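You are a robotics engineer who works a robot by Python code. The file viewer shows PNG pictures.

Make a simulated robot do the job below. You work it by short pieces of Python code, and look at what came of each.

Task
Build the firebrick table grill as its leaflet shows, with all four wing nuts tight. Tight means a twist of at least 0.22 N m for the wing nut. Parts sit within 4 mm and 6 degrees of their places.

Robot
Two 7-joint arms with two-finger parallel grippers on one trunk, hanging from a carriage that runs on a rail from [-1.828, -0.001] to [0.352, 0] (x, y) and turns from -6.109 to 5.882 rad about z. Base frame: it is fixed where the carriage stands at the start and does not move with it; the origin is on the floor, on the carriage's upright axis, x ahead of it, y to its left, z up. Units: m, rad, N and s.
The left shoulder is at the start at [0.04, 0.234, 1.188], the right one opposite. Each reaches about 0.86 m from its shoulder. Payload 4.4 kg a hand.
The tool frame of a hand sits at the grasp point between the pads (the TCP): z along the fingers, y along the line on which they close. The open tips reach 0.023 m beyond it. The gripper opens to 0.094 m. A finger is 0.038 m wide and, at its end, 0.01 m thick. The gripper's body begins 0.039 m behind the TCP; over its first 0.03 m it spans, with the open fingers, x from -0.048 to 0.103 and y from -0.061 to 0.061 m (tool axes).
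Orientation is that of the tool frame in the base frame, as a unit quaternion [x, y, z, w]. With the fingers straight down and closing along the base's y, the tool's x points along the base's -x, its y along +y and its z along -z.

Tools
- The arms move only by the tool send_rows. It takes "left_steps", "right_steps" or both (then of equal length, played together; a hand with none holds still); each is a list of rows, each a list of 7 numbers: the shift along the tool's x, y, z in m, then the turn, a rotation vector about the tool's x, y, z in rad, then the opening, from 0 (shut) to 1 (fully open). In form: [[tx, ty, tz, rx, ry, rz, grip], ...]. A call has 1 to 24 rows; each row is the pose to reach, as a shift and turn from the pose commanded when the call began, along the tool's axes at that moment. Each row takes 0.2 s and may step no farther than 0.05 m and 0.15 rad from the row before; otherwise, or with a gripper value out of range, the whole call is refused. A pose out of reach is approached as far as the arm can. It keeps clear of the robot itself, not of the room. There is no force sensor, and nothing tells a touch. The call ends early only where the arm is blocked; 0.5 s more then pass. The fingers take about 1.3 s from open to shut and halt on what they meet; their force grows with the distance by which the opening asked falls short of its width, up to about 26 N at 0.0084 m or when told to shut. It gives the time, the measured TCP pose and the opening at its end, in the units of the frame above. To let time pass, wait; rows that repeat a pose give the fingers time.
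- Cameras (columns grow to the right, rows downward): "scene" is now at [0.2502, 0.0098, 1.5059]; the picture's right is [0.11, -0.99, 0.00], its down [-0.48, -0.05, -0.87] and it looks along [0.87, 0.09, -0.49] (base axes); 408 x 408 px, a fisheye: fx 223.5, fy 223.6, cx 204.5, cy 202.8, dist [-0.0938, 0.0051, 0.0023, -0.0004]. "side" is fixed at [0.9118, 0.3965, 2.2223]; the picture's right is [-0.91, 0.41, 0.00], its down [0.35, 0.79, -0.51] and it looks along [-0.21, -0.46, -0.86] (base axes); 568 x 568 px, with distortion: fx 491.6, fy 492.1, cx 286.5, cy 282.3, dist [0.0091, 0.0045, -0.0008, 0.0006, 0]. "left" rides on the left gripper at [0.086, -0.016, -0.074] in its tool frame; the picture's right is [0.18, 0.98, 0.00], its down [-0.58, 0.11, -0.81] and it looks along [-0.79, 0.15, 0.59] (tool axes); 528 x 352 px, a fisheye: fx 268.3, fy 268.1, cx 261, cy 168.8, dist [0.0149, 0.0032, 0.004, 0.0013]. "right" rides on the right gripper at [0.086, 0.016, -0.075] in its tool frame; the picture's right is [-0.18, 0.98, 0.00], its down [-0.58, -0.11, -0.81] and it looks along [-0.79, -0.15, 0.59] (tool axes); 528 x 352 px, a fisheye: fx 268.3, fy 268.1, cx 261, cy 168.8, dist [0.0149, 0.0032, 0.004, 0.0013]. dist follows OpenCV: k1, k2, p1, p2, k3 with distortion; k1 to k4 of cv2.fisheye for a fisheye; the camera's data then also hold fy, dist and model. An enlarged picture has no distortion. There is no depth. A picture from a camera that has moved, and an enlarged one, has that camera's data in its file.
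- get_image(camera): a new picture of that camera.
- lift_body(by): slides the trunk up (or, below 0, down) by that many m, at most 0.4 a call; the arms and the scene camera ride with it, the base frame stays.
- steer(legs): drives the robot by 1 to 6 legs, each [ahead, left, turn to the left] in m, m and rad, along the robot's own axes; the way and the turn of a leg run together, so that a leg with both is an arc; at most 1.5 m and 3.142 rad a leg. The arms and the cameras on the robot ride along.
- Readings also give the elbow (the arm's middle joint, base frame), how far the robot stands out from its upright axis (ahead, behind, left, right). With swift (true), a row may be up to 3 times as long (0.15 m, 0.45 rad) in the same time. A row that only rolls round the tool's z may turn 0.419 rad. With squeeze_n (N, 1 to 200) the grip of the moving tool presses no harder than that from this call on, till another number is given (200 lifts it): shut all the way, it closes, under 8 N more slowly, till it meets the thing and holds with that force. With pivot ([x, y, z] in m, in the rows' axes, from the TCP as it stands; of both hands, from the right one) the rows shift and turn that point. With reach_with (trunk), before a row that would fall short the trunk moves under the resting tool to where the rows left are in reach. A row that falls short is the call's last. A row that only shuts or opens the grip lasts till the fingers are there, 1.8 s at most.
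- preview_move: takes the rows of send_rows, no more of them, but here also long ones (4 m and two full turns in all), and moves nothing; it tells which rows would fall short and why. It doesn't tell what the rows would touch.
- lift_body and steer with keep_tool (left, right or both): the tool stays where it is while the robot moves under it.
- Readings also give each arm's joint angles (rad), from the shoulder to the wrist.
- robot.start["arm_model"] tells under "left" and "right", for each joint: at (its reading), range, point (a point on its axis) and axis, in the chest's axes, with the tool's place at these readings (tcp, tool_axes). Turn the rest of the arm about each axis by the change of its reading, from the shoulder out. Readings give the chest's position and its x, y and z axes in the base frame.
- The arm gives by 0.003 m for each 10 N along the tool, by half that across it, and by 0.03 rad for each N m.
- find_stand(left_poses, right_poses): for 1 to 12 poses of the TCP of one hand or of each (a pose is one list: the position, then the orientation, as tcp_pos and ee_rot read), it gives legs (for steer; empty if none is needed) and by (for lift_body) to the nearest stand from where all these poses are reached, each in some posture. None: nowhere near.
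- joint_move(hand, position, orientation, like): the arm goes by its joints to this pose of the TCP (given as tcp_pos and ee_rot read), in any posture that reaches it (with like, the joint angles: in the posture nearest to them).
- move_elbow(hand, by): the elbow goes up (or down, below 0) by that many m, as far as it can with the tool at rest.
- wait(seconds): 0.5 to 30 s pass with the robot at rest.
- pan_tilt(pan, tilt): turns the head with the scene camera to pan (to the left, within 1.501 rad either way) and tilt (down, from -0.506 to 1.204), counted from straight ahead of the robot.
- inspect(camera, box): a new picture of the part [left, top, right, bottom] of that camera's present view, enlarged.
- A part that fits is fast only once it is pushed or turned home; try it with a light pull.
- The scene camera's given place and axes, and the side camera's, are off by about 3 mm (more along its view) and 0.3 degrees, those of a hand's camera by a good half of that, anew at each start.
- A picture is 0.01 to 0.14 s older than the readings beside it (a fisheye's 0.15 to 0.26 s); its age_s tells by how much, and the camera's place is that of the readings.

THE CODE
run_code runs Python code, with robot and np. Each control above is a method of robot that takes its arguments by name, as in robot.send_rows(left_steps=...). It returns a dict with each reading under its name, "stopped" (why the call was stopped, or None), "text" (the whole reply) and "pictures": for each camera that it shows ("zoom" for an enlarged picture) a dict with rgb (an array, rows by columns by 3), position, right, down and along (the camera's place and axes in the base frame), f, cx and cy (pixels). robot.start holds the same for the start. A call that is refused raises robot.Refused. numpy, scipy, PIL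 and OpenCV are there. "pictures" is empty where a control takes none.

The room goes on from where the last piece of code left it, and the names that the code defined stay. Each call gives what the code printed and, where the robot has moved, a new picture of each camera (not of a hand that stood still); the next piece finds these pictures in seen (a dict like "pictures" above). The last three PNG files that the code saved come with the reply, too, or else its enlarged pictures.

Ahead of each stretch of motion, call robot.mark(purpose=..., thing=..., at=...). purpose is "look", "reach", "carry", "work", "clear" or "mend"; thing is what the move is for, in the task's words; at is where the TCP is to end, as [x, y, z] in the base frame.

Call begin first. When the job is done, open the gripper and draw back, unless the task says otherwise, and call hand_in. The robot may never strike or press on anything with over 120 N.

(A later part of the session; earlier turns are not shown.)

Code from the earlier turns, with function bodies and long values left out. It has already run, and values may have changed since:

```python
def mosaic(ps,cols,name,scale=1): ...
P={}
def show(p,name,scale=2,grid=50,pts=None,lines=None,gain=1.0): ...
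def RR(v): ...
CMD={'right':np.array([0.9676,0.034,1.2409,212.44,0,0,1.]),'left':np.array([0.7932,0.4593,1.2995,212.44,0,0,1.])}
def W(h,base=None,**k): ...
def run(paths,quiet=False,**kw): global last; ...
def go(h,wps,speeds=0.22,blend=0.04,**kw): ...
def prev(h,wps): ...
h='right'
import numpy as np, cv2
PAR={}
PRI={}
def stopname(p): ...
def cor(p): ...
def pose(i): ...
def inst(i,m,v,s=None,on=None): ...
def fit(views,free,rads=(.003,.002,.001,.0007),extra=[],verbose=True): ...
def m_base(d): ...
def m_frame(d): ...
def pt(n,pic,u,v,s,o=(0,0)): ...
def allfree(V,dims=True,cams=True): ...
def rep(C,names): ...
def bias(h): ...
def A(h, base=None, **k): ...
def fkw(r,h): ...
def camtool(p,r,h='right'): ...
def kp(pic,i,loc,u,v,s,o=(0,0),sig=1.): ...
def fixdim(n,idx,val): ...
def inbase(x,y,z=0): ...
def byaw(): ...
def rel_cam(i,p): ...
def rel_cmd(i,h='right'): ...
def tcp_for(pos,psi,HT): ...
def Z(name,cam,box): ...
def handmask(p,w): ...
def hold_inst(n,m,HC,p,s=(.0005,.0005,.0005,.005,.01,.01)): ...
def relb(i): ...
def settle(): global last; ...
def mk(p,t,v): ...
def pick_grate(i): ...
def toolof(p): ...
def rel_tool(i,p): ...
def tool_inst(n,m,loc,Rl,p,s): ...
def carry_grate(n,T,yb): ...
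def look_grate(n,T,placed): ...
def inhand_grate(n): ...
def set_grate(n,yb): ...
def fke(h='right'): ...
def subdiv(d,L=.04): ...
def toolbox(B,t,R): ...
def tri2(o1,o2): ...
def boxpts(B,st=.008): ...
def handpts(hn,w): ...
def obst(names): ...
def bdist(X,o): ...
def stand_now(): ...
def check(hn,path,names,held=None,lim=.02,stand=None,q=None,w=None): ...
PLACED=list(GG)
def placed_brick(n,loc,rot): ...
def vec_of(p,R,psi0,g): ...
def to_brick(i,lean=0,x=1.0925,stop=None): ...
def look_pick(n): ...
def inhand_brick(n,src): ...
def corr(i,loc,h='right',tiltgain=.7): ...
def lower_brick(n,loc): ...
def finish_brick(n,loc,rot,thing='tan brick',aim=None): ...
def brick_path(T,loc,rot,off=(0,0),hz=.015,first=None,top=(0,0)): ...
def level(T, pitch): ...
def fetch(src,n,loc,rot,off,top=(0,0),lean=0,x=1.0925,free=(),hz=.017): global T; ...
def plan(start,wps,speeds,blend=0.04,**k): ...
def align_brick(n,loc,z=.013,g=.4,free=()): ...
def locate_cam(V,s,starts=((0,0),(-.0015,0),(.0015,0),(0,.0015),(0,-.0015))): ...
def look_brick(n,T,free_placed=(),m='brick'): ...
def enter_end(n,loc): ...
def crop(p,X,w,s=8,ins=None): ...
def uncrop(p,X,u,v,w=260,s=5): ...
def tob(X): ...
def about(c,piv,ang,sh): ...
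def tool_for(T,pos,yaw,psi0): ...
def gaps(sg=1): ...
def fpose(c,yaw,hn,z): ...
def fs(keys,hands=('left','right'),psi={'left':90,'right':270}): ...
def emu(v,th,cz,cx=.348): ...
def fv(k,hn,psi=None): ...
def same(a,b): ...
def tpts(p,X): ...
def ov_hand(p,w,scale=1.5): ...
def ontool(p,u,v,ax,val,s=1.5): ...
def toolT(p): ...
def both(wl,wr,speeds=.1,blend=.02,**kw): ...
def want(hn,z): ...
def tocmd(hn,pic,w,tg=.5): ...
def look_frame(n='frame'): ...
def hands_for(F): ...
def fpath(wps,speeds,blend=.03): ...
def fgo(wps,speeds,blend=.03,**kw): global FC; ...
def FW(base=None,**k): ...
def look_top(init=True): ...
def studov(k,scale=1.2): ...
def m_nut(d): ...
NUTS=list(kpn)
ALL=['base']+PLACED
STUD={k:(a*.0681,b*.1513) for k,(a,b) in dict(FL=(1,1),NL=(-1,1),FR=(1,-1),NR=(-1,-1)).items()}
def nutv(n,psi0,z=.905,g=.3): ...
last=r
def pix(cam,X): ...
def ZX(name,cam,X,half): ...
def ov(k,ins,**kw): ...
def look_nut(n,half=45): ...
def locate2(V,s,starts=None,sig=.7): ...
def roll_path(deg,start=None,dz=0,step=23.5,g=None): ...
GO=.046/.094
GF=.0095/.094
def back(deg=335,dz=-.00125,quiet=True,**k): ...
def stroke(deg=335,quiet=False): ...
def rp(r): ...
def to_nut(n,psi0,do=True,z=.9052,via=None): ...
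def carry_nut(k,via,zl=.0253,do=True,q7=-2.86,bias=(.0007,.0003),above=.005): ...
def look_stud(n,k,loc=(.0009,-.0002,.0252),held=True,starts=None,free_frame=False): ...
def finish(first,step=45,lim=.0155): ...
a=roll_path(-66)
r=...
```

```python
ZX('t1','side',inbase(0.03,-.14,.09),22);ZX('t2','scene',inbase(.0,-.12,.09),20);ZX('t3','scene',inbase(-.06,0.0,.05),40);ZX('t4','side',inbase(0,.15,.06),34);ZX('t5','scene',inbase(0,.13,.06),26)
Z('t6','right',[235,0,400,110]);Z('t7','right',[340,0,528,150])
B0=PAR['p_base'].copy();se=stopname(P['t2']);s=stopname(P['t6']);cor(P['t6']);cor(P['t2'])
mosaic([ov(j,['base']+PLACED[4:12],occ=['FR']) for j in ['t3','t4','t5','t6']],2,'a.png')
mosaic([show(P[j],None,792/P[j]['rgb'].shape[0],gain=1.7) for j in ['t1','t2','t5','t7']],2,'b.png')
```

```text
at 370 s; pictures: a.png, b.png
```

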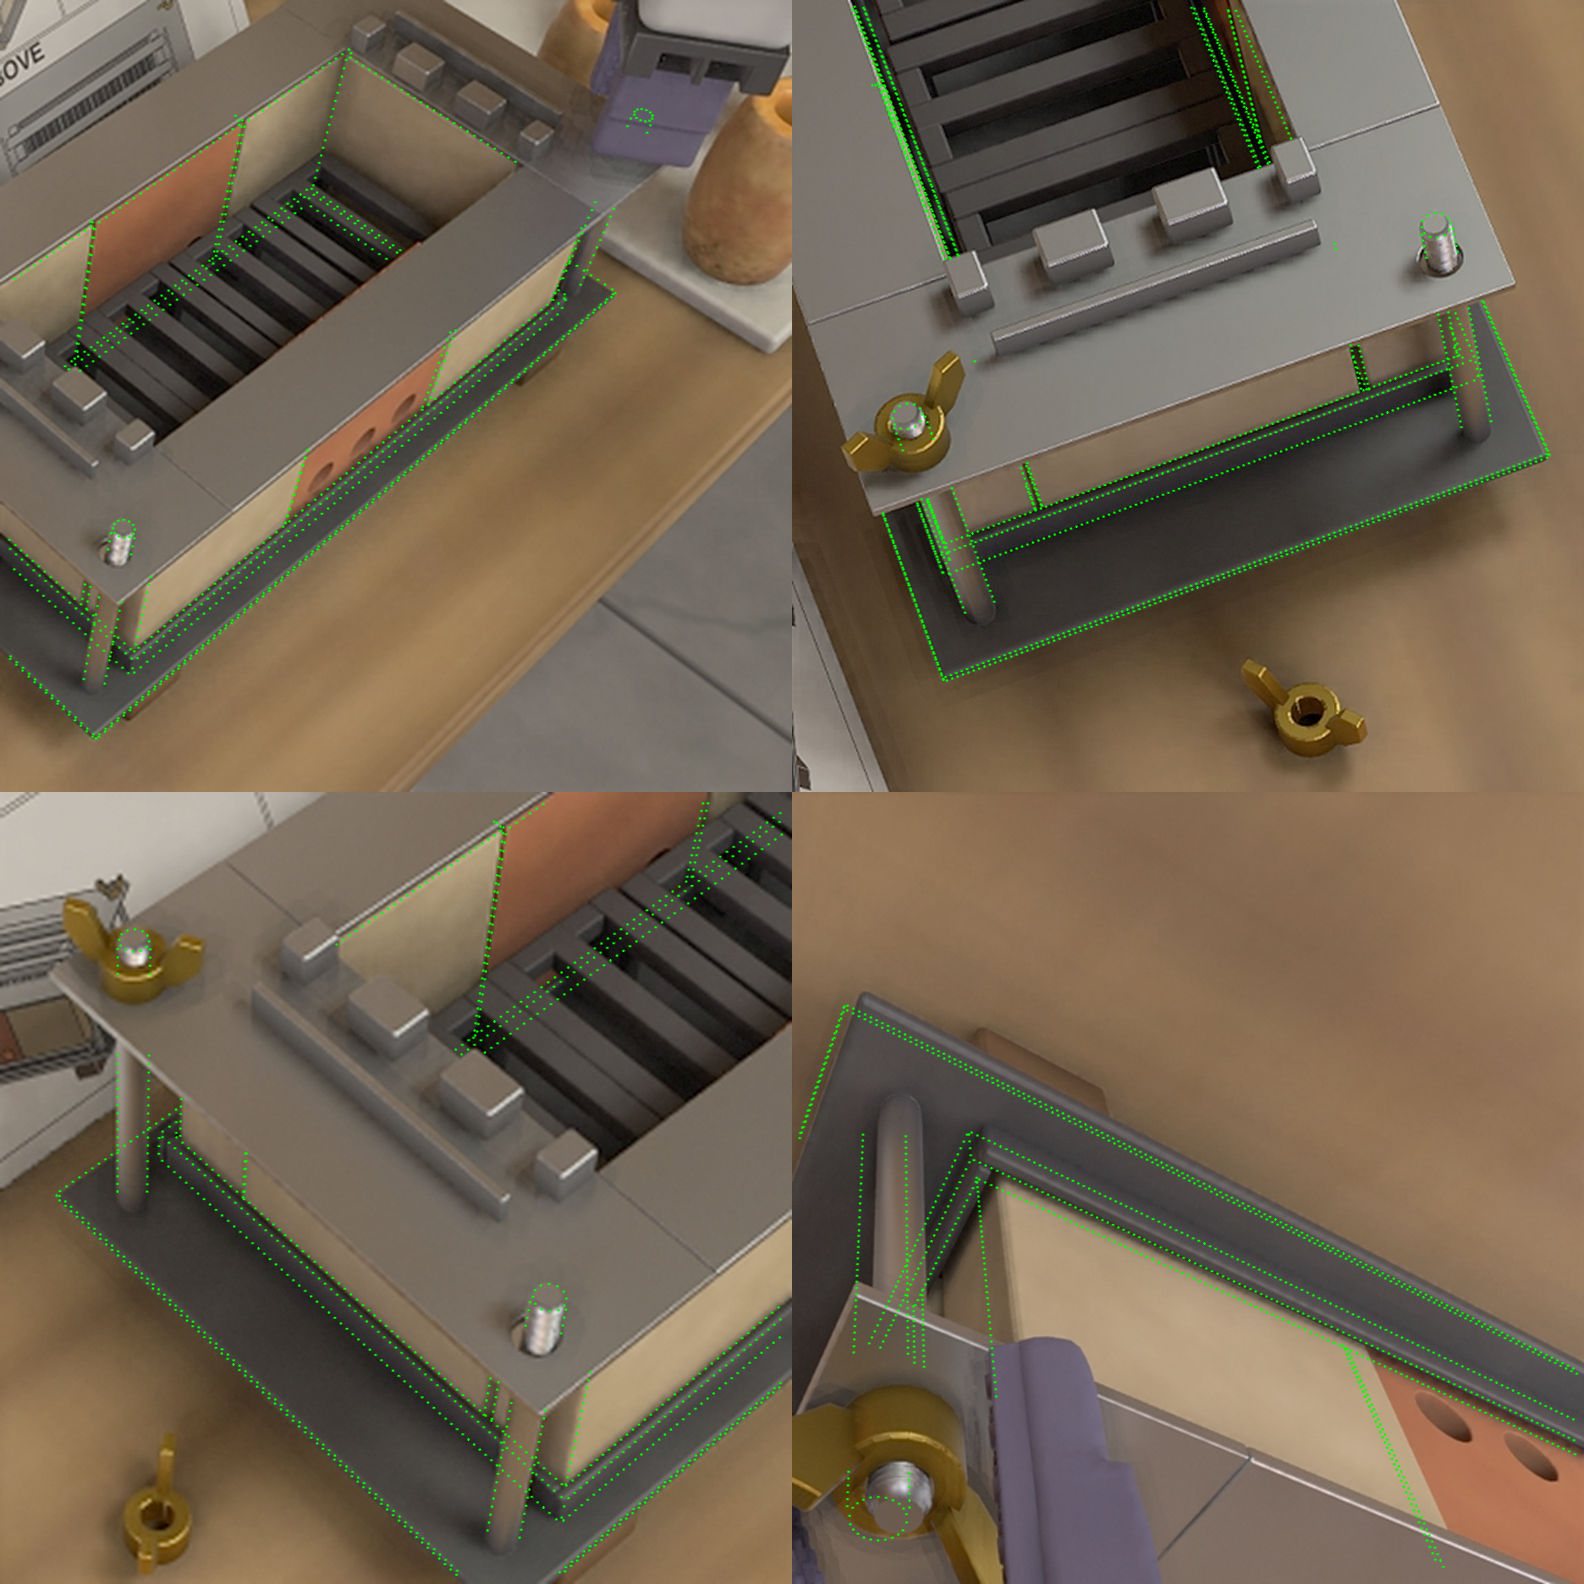

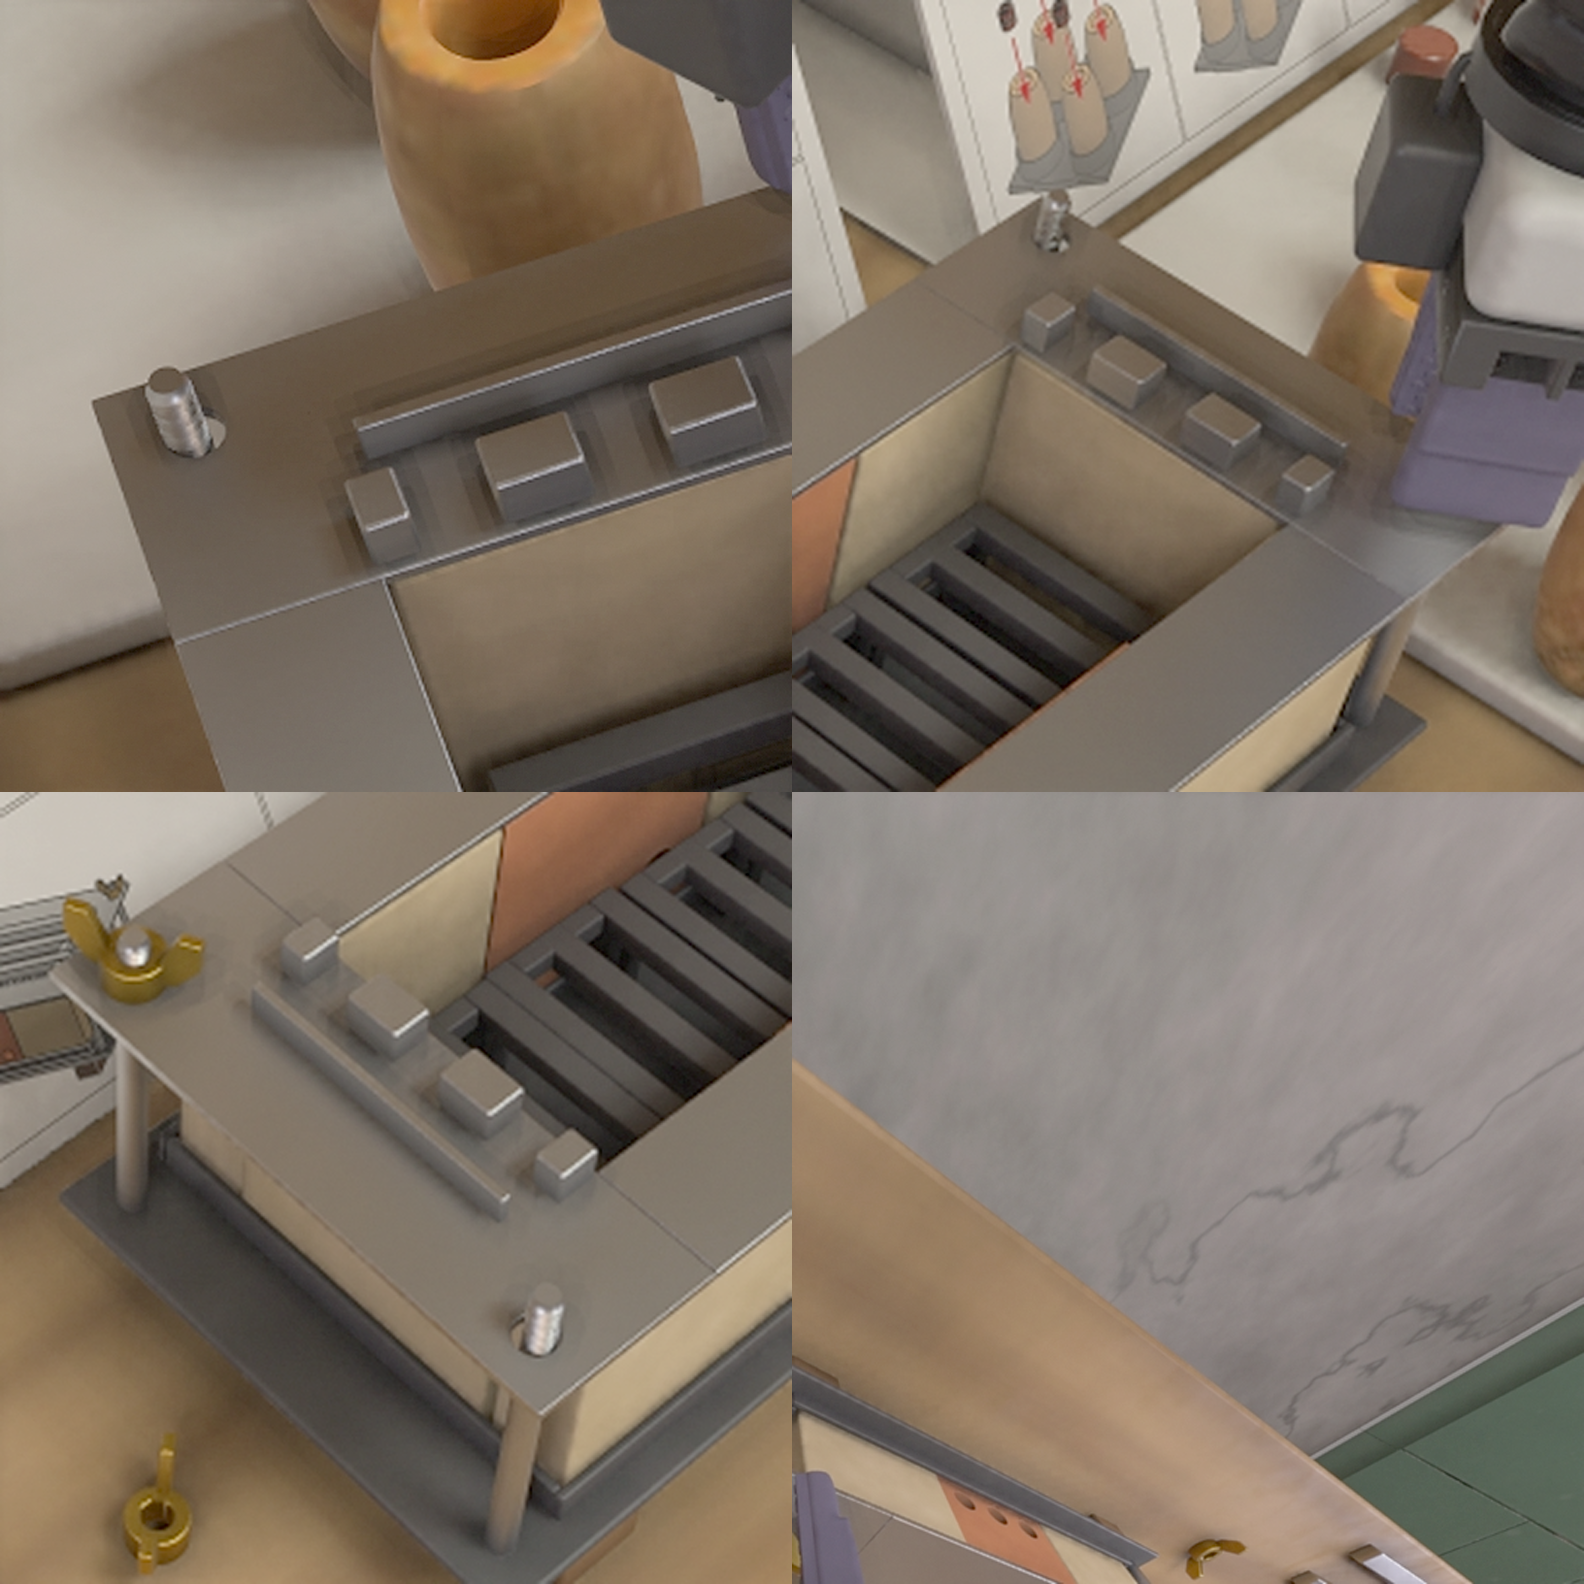

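```python
ZX('t8','side',inbase(0,0,.06),62);ZX('t9','scene',inbase(*STUD['FL'],.1),12);ZX('t10','side',inbase(*STUD['FL'],.1),14);ZX('t11','scene',inbase(-.07,-.13,.03),20)
Z('s2','right',[100,0,430,220]);Z('s4','right',[310,0,528,200])
PRI[s]=(np.zeros(6),np.array([.002]*3+[.002]*3))
inst('FR','frame',[*inbase(0,0,.088),PAR['p_base'][3]-.007,0,0],[.002,.002,.002,.01,.01,.01])
print(PRI['p_base'])
PRI['p_base']=(B0.copy(),np.array([.003,.003,1e-5,.015,1e-5,1e-5]))
Ms,C=fit([(P[j],['base'],['FR']+PLACED[4:12]) for j in ['t3','t4','t5','t8','t11','t1','t2']],['p_base',se],rads=(.003,.002,.001,.0006))
print(np.round((PAR['p_base']-B0)*1e3,1));rep(C,[se])
Ms,C=fit([(P[j],['FR'],[]) for j in ['t1','t2','t3','t4','t5','t8']],['p_FR'],rads=(.003,.002,.001,.0006))
t,R=pose('FR');print(relb('FR'),{k_:tob(t+R@[a,b,.002]).tolist() for k_,(a,b) in STUD.items()})
inst('nB','nut',[*inbase(*STUD['FL'],.0895),np.radians(201),0,0],[.001,.001,.002,.4,.002,.002])
for y0 in (201,215,230):
    PAR['p_nB'][3]=np.radians(y0);Ms,C=fit([(P[j],['nB'],[]) for j in ['t9','t10']],['p_nB'],rads=(.003,.002,.001,.0006));print(tob(pose('nB')[0]),np.degrees(PAR['p_nB'][3]))
mosaic([ov(j,['base','FR','nB']) for j in ['t9','t10','t11','t1']],2,'a.png')
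```

```text
(array([ 0.835 , -0.4905,  0.023 , -0.017 ,  0.    ,  0.    ]), array([0.01 , 0.01 , 0.005, 0.05 , 0.   , 0.   ]))
t3:base 259/404 1.0; t4:base 549/655 0.8; t5:base 282/461 1.1; t8:base 381/513 0.7; t11:base 166/248 0.9; t1:base 28/37 1.1; t2:base 54/169 0.9;
[-0.3 -0.5  0.  -3.4  0.   0. ]
st_scene_0.5620_-0.0255_1.5460 [ 0.  -0.1 -0.3 -0.3  1.   0.8] +- [0.5 0.5 0.5 0.7 0.7 0.9]
t1:FR 528/601 0.8; t2:FR 348/450 0.9; t3:FR 419/491 1.0; t4:FR 512/621 0.4; t5:FR 350/411 0.7; t8:FR 758/852 0.5;
(array([-0.0007,  0.0008,  0.0891]), array([-0.1719,  0.3812, -0.4191])) {'FL': [68.5, 151.6, 90.2], 'NL': [-67.7, 152.6, 91.1], 'FR': [66.3, -151.0, 91.1], 'NR': [-69.9, -150.0, 92.0]}
t9:nB 40/71 0.7; t10:nB 88/149 0.4;
[ 68.1 150.7  90.1] 204.55797618308904
t9:nB 34/73 0.5; t10:nB 75/143 0.5;
[ 68.1 150.8  90.1] 210.12355830837888
t9:nB 29/72 0.6; t10:nB 63/140 0.4;
[ 68.2 150.8  90.1] 225.61283251440463
at 370 s; pictures: a.png
```

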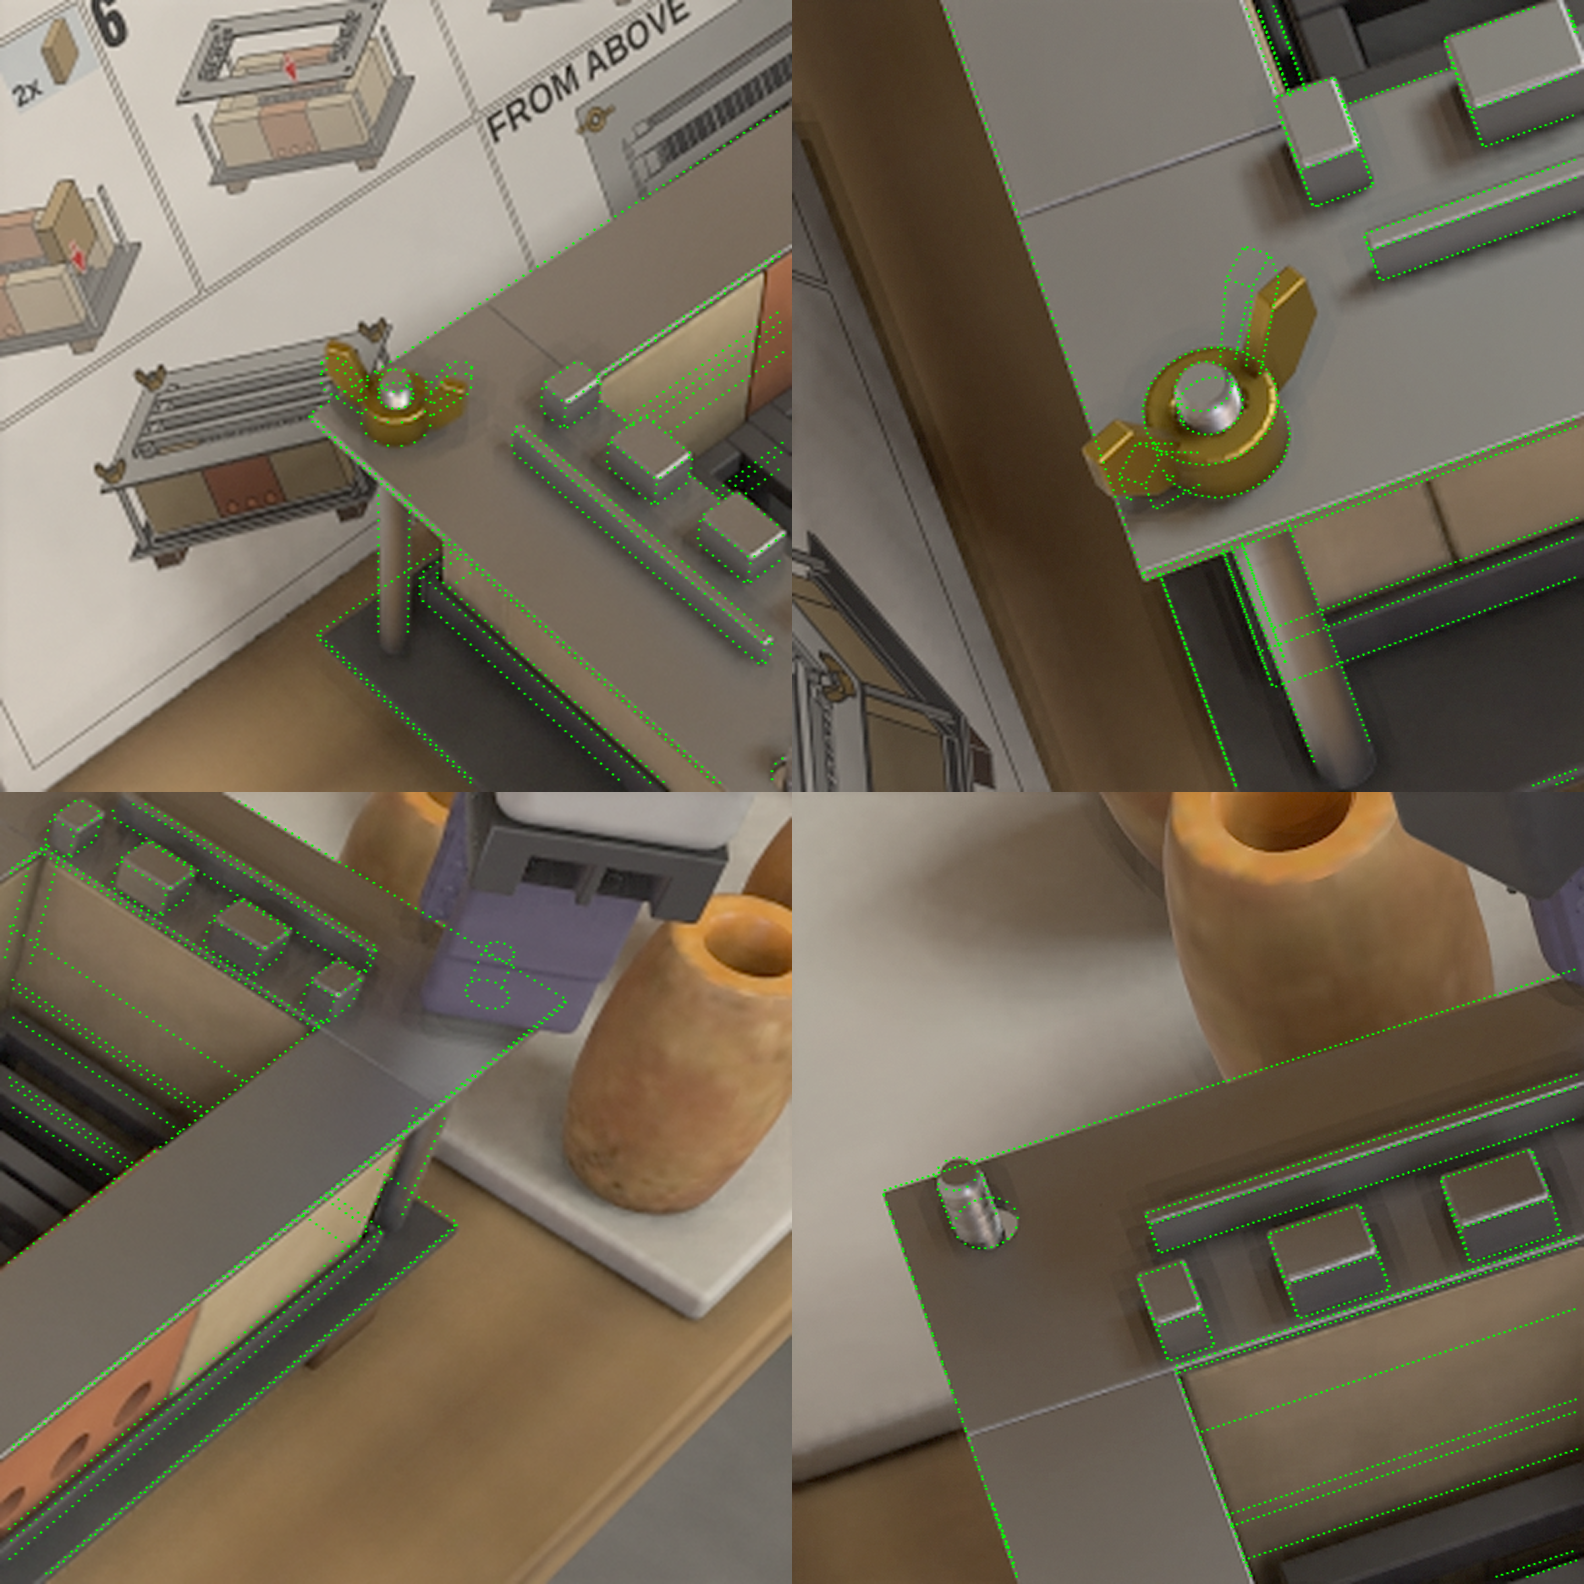

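```python
inst('nB','nut',[*inbase(*STUD['FL'],.0897),np.radians(203),0,0],[.001,.001,.002,.1,.002,.002])
inst('nD','nut',[*inbase(*STUD['NR'],.0906),np.radians(254),0,0],[.001,.001,.002,.1,.002,.002]);DONE=['nB','nD']
PAR['p_FR'][:3]=inbase(-.0005,.0002,.0882);PRI['p_FR'][0][:]=PAR['p_FR']
def to_nut(n,psi0,do=True,z=.9055,via=None,dy=.004):
    v=nutv(n,psi0,z=z);v[:3]-=[.0003,.0006,0];v[4:6]=0.,-.05
    up=W(h,g=GO,z=1.078);dp=v[3]-up[3]
    wps=[up]+(via or [])+[W(h,v,z=1.078,dy=dy,psi=v[3]-.1*dp,g=.36),W(h,v,z=.95),v]
    a=W(h,g=GO);path=np.vstack([a,plan(a,wps,[.12]+[.24]*(len(wps)-3)+[.18,.07],[.02]*(len(wps)-3)+[.03,.01])]);print(len(path))
    check(h,path[3:],ALL+DONE+[m for m in NUTS if m!=n],lim=.02)
    if do:
        mk('clear','wing nut',up);run({h:path[:1]},quiet=True,squeeze_n=200);mk('reach','wing nut',v);run({h:path[1:]});settle()
to_nut('nC',187,do=False,dy=.012)
```

```text
19
ikerr 0.000 q [ 1.33  1.2  -1.93  2.21  1.12 -1.17  1.12] n 16 ['body-FR 14@12', 'fing-table 2@15']
at 370 s; pictures: none, as the robot has not moved
```

```python
to_nut('nC',187,dy=.012)
look_nut('nC',60)
```

```text
19
ikerr 0.000 q [ 1.33  1.2  -1.93  2.21  1.12 -1.17  1.12] n 16 ['body-FR 14@12', 'fing-table 2@15']
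t=375.2 n=18 right cmd [  0.7435  -0.2598   0.9055 189.112    0.      -0.05     0.3   ] err mm [-0.9  0.3  0.2] deg [0.11 0.06 0.18] w 0.029 q [1.381, 1.203, -1.991, 2.217, 1.129, -1.148, 1.129] el [0.6356, -0.5325, 1.2131] chest 1.2563
n1:nC 176/217 0.4; n2:nC 49/72 0.6; n2:r1 8/21 0.6;
true-cmd [-0.   0.8  1.1] [ 0.13  0.45 -0.03] fk [-1.6 -0.2  1.3] nut [ 0.7444 -0.2592  0.88  ] 8.2 in tool [-0.8 -0.5 26.6]
at 376 s; pictures: scene, right, side, a.png
```

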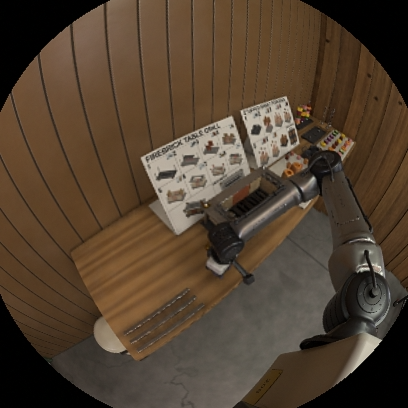

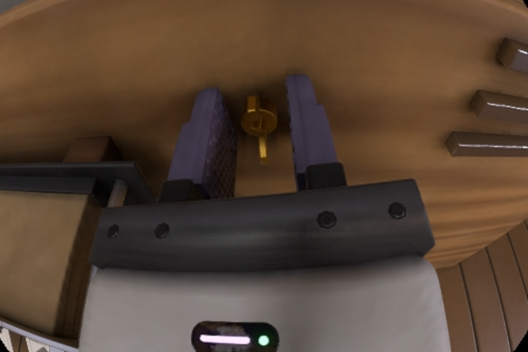

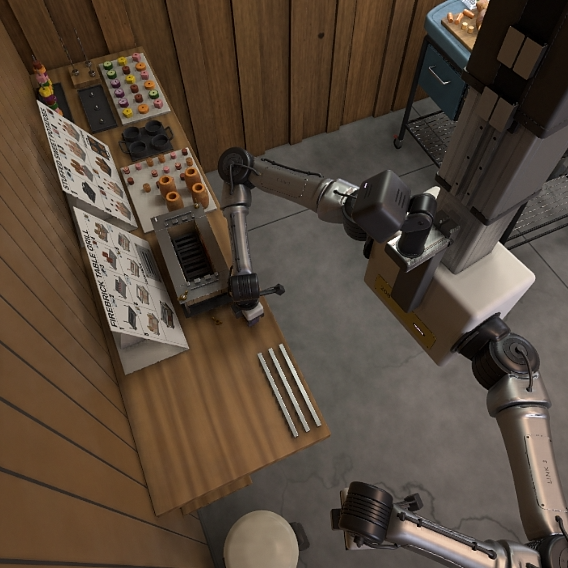

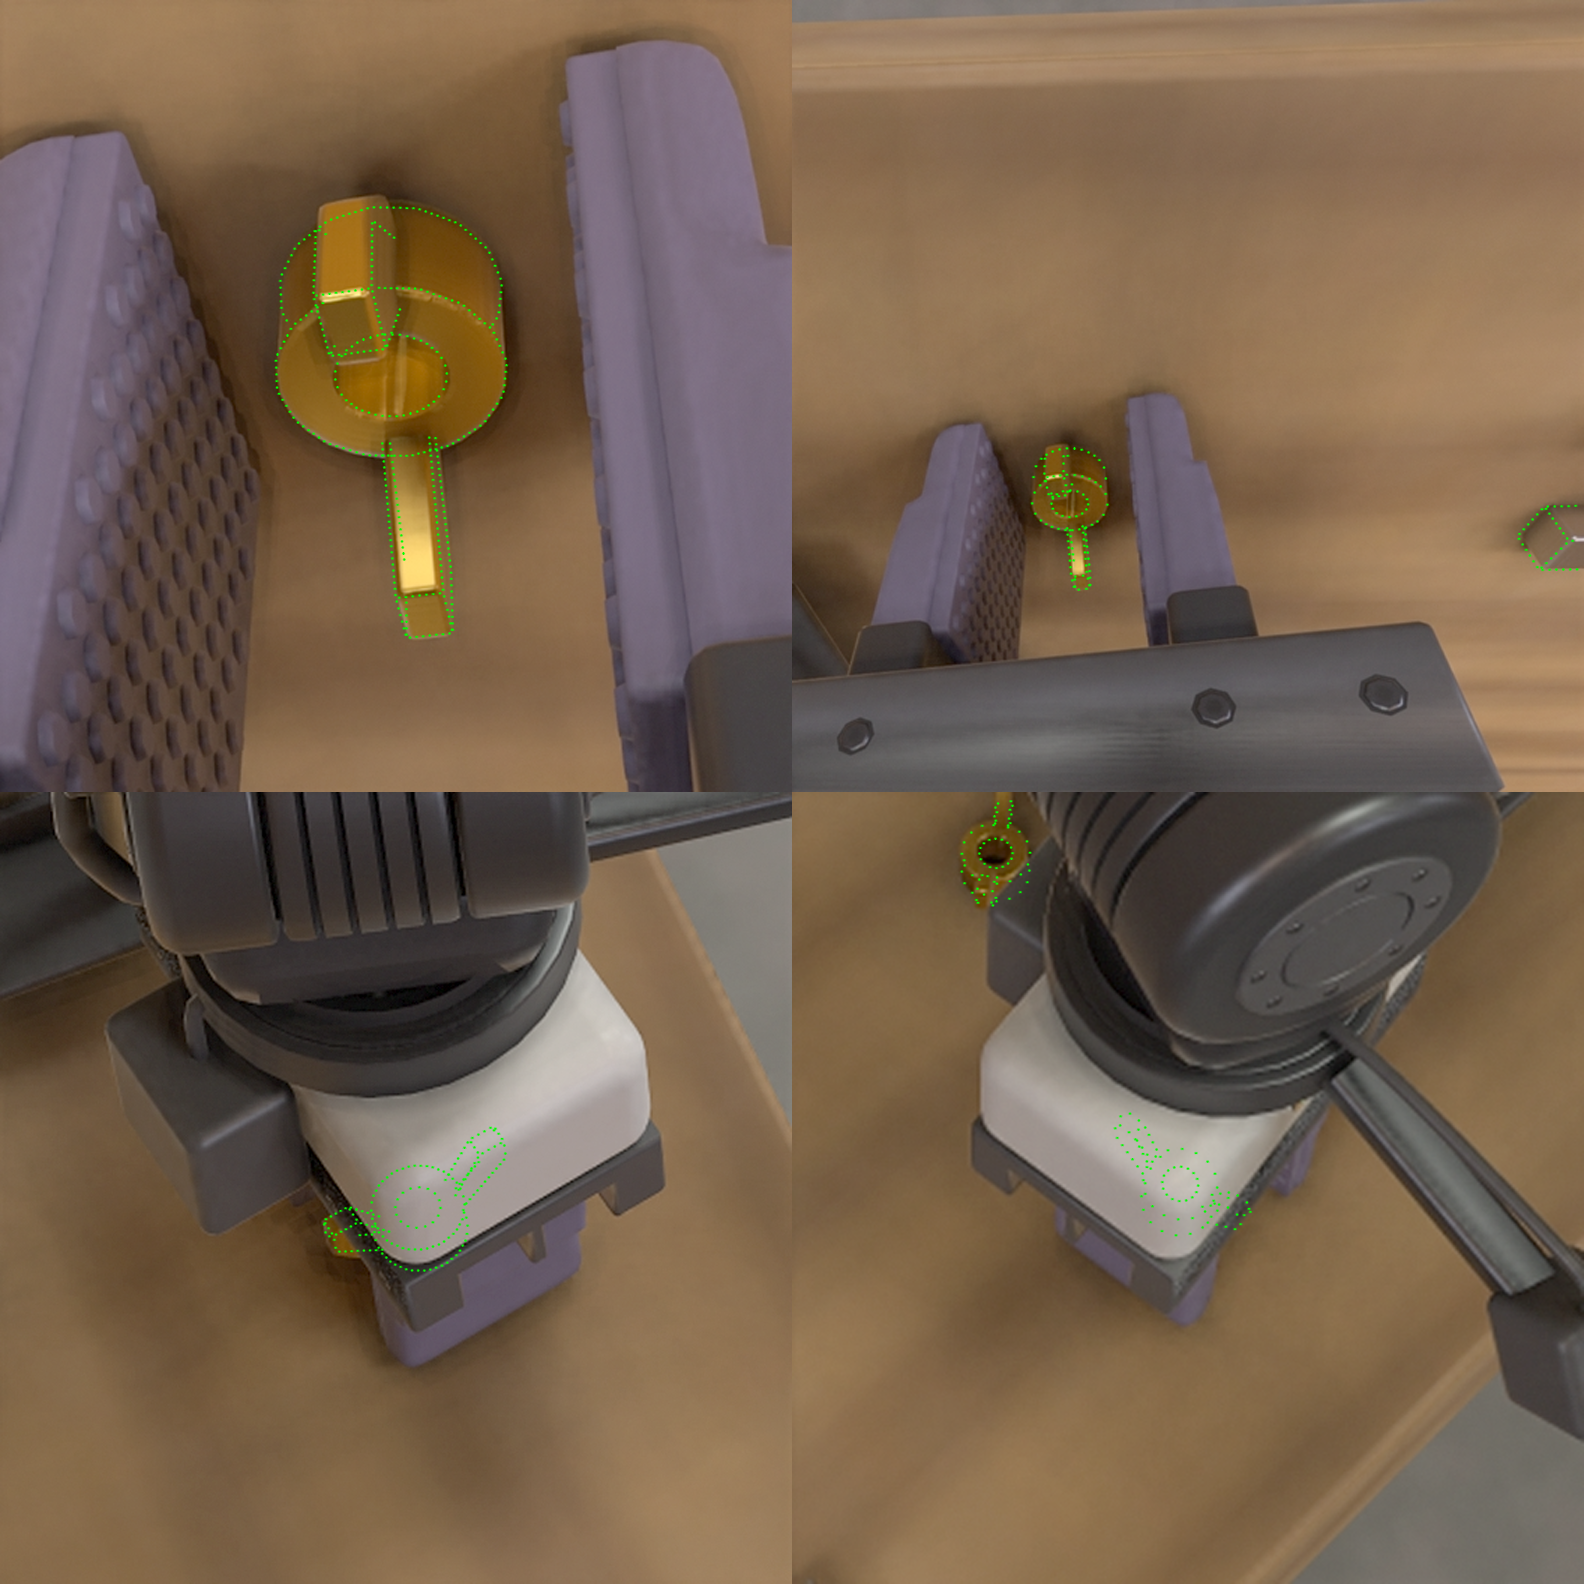

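```python
ex=RR(CMD[h])[:,0]
v=W(h,p=CMD[h][:3]-.0014*ex-[0,0,.0009],g=.22)
run({h:np.array([v,W(h,v,g=0)])});NUTS.remove('nC')
Z('u1','side',[30,90,190,250]);Z('u2','scene',[225,85,315,175])
mosaic([show(P[j],None,792/P[j]['rgb'].shape[0],gain=1.3) for j in ['u1','u2']],2,'a.png')
c=CMD[h]
path=carry_nut('FR',[((c[0],c[1]+.008,1.0),0),((.76,-.29,1.08),.15)],do=False,zl=.0256,bias=(.0005,.0003))
prev(h,path[np.unique(np.linspace(0,len(path)-1,24).round().astype(int))])
```

```text
t=376.5 n=2 right cmd [  0.7449  -0.2596   0.9046 189.112    0.      -0.05     0.    ] err mm [-1.1 -1.   1.1] deg [0.11 0.06 0.18] w 0.0158 q [1.382, 1.201, -1.99, 2.213, 1.133, -1.148, 1.126] el [0.6353, -0.532, 1.2127] chest 1.2563
ikerr 0.000 q [ 1.62  1.37 -1.82  1.06  1.68 -1.4  -2.23] n 20 ['body-FR 15@0', 'fing-table 10@0', 'fing-base 8@19']
ikerr 0.000 q [ 1.63  1.37 -1.82  1.06  1.68 -1.4  -2.86] n 24 ['body-FR 15@0', 'fing-table 10@0', 'fing-base 8@23']
24 [  0.8994  -0.6432   1.0417 335.0732   0.03    -0.05     0.    ]
every row is in reach
at 377 s; pictures: scene, right, side, a.png
```

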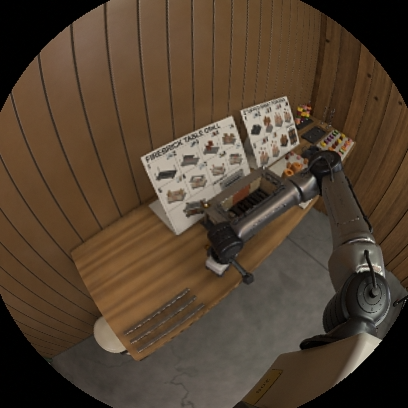

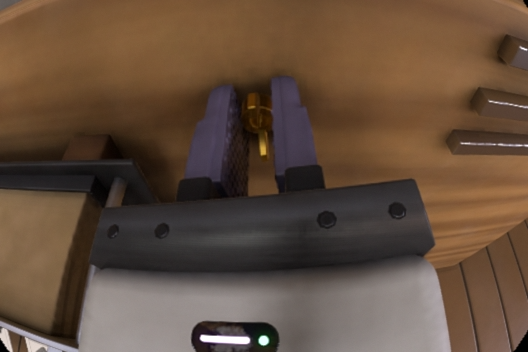

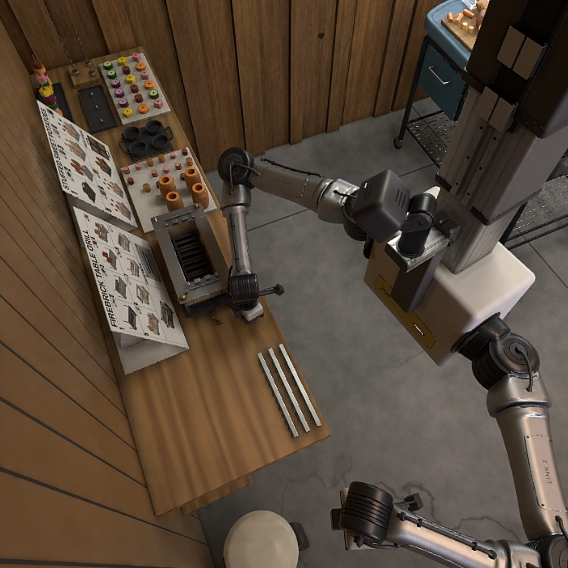

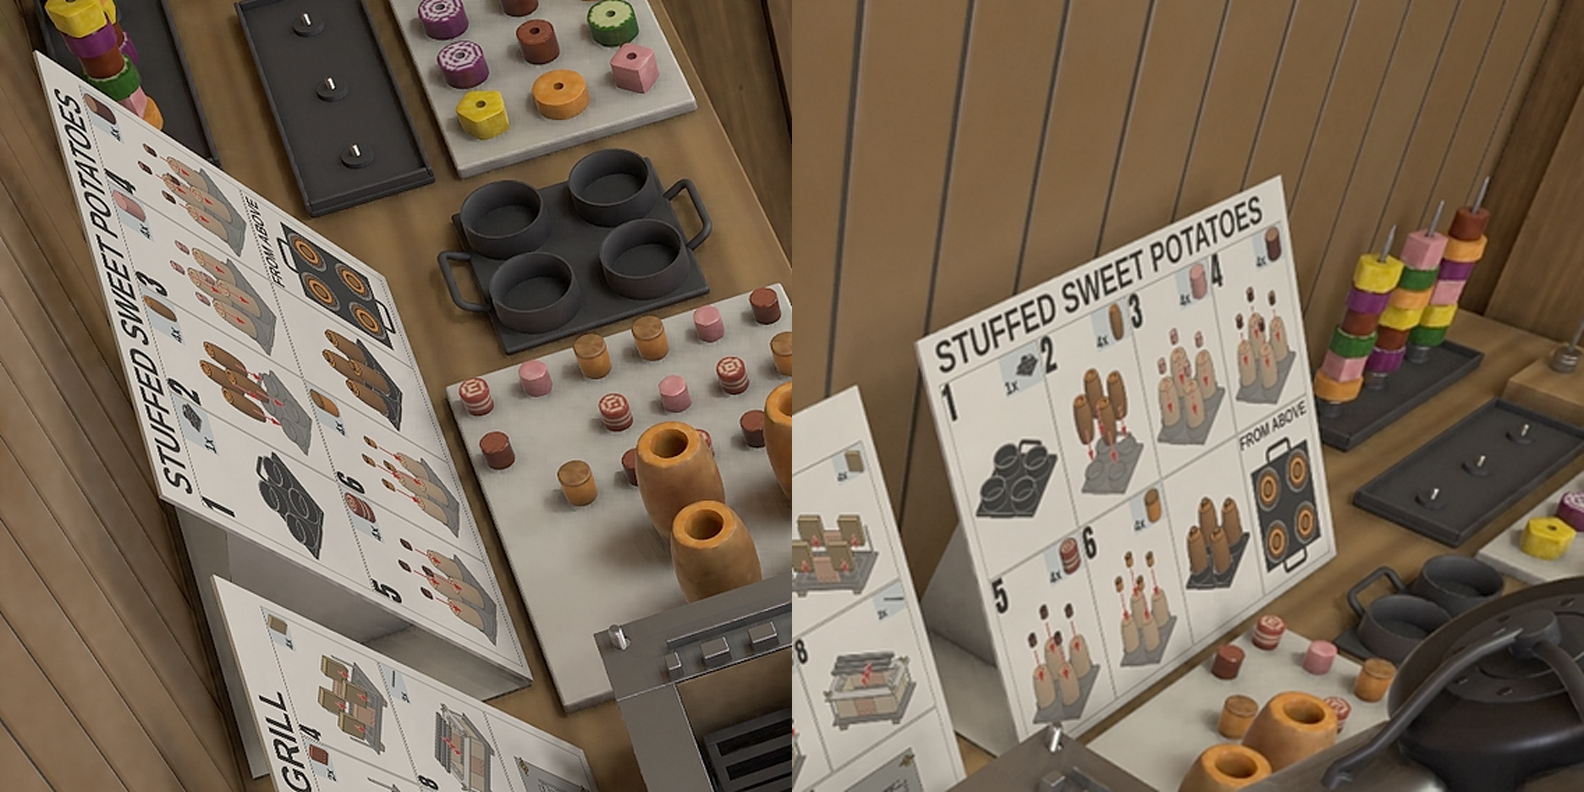

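```python
mk('carry','wing nut',W(h,path[-1],dz=-.015));run({h:path});settle()
look_stud('nC','FR',loc=(.0008,-.0002,.0257),free_frame=True)
```

```text
t=381.8 n=24 right cmd [  0.8994  -0.6432   1.0417 335.0732   0.03    -0.05     0.    ] err mm [ 1.4 -0.2 -0.5] deg [ 0.31 -0.02  0.11] w 0.0158 q [1.63, 1.37, -1.833, 1.058, 1.688, -1.4, -2.866] el [0.5883, -0.5631, 1.2568] chest 1.2584
[(667, [1.3, -2.2, -0.2]), (592, [1.3, -1.5, -0.6]), (498, [-1.1, -0.9, 1.4])]
{'FL': [68.2, 151.1, 90.3], 'NL': [-68.0, 151.9, 91.1], 'FR': [66.5, -151.5, 90.4], 'NR': [-69.7, -150.7, 91.2]}
s1:nC 163/213 0.6;
true-cmd [ 1.4 -1.4 -0.4] tilt [0.17 0.11] fk [ 0.6 -0.2  0.5] nut in tool [ 1.5 -0.2 25.8] stud in tool [-1.5 -1.1 30.9]
nut-stud [ 2.4 -2.   5. ] tilt [ 0.5 -1.2] yaw-hand -1.2
at 382 s; pictures: scene, right, side, a.png
```

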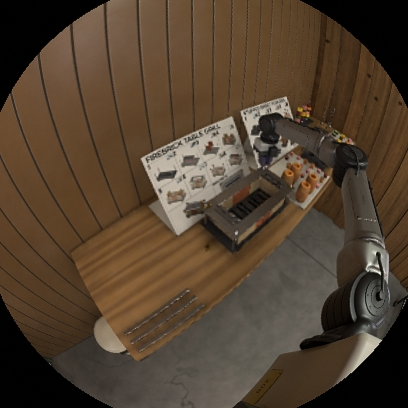

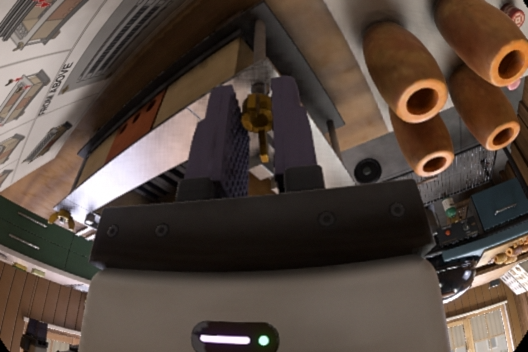

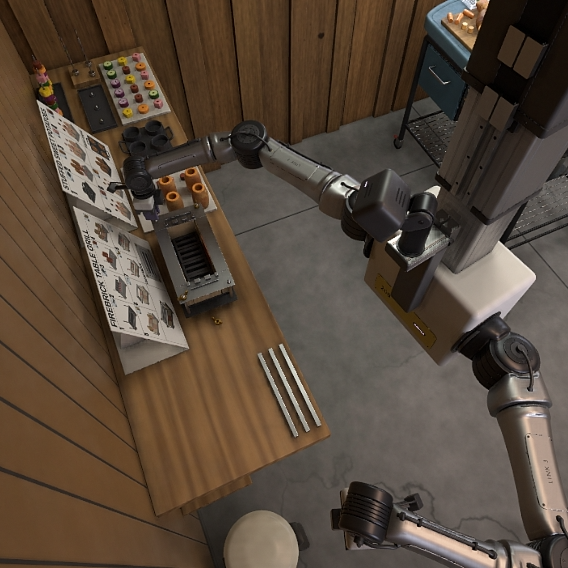

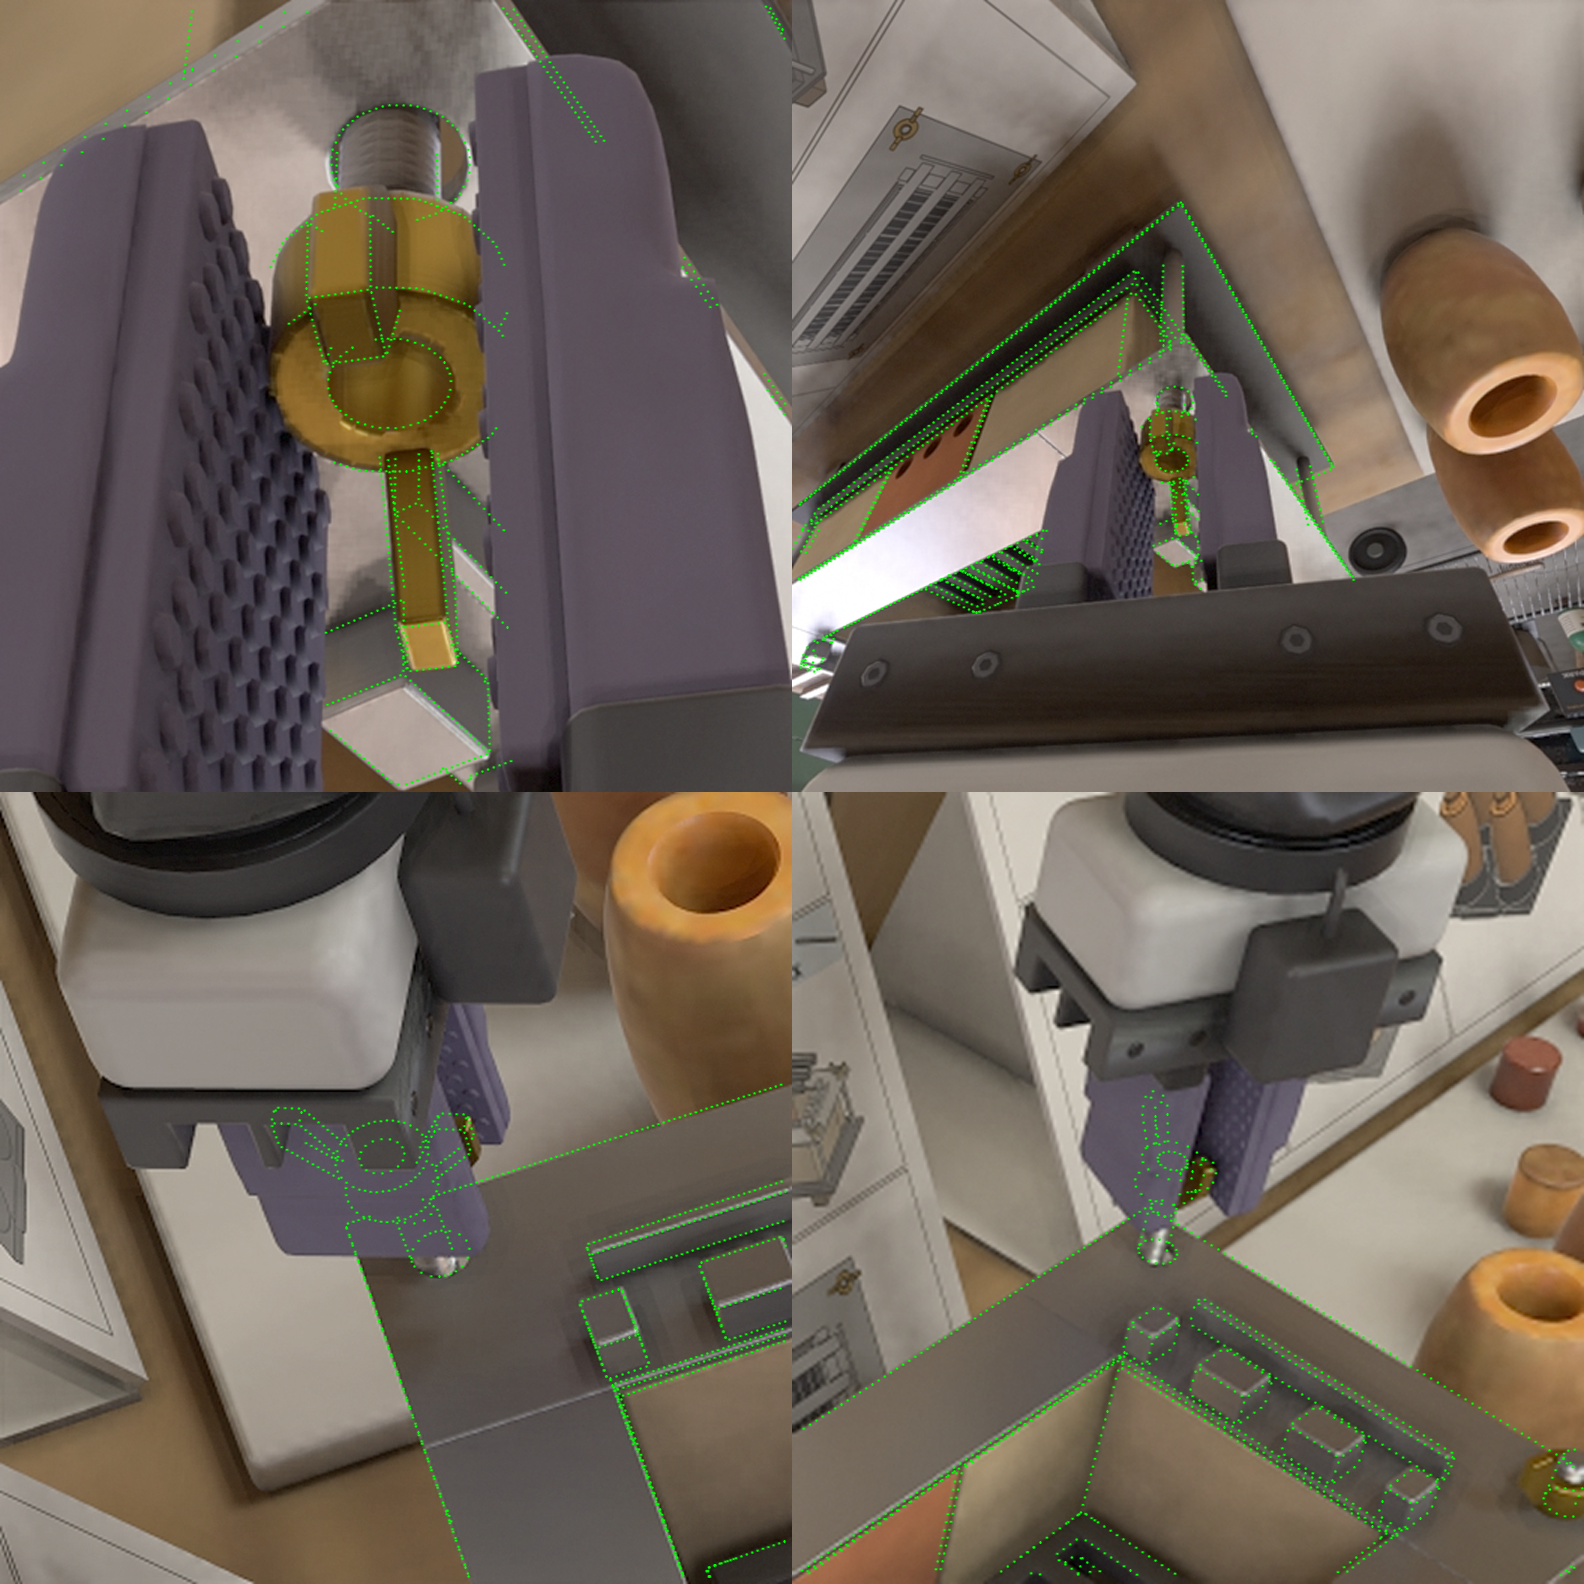

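```python
go(h,[W(h,dx=-.0018,dy=.0017,dz=-.003)],.02);settle()
look_stud('nC','FR',loc=(.0015,-.0002,.0258))
```

```text
t=383.0 n=2 right cmd [  0.8976  -0.6415   1.0387 335.0732   0.03    -0.05     0.    ] err mm [-0.6  1.1 -0.1] deg [ 0.33  0.09 -0.03] w 0.0158 q [1.625, 1.379, -1.833, 1.08, 1.686, -1.393, -2.85] el [0.5848, -0.566, 1.2563] chest 1.2584
[(667, [1.5, -1.8, -0.5]), (590, [1.5, -0.8, -1.2]), (533, [-0.4, -0.5, 0.1])]
s1:nC 165/211 0.5;
true-cmd [ 1.2 -0.1 -0.8] tilt [0.21 0.2 ] fk [0.6 1.4 0.5] nut in tool [ 1.5 -0.1 25.8] stud in tool [ 1.7  0.7 27.5]
nut-stud [0.3 0.8 1.7] tilt [ 0.2 -1.1] yaw-hand -1.2
at 383 s; pictures: scene, right, side, a.png
```

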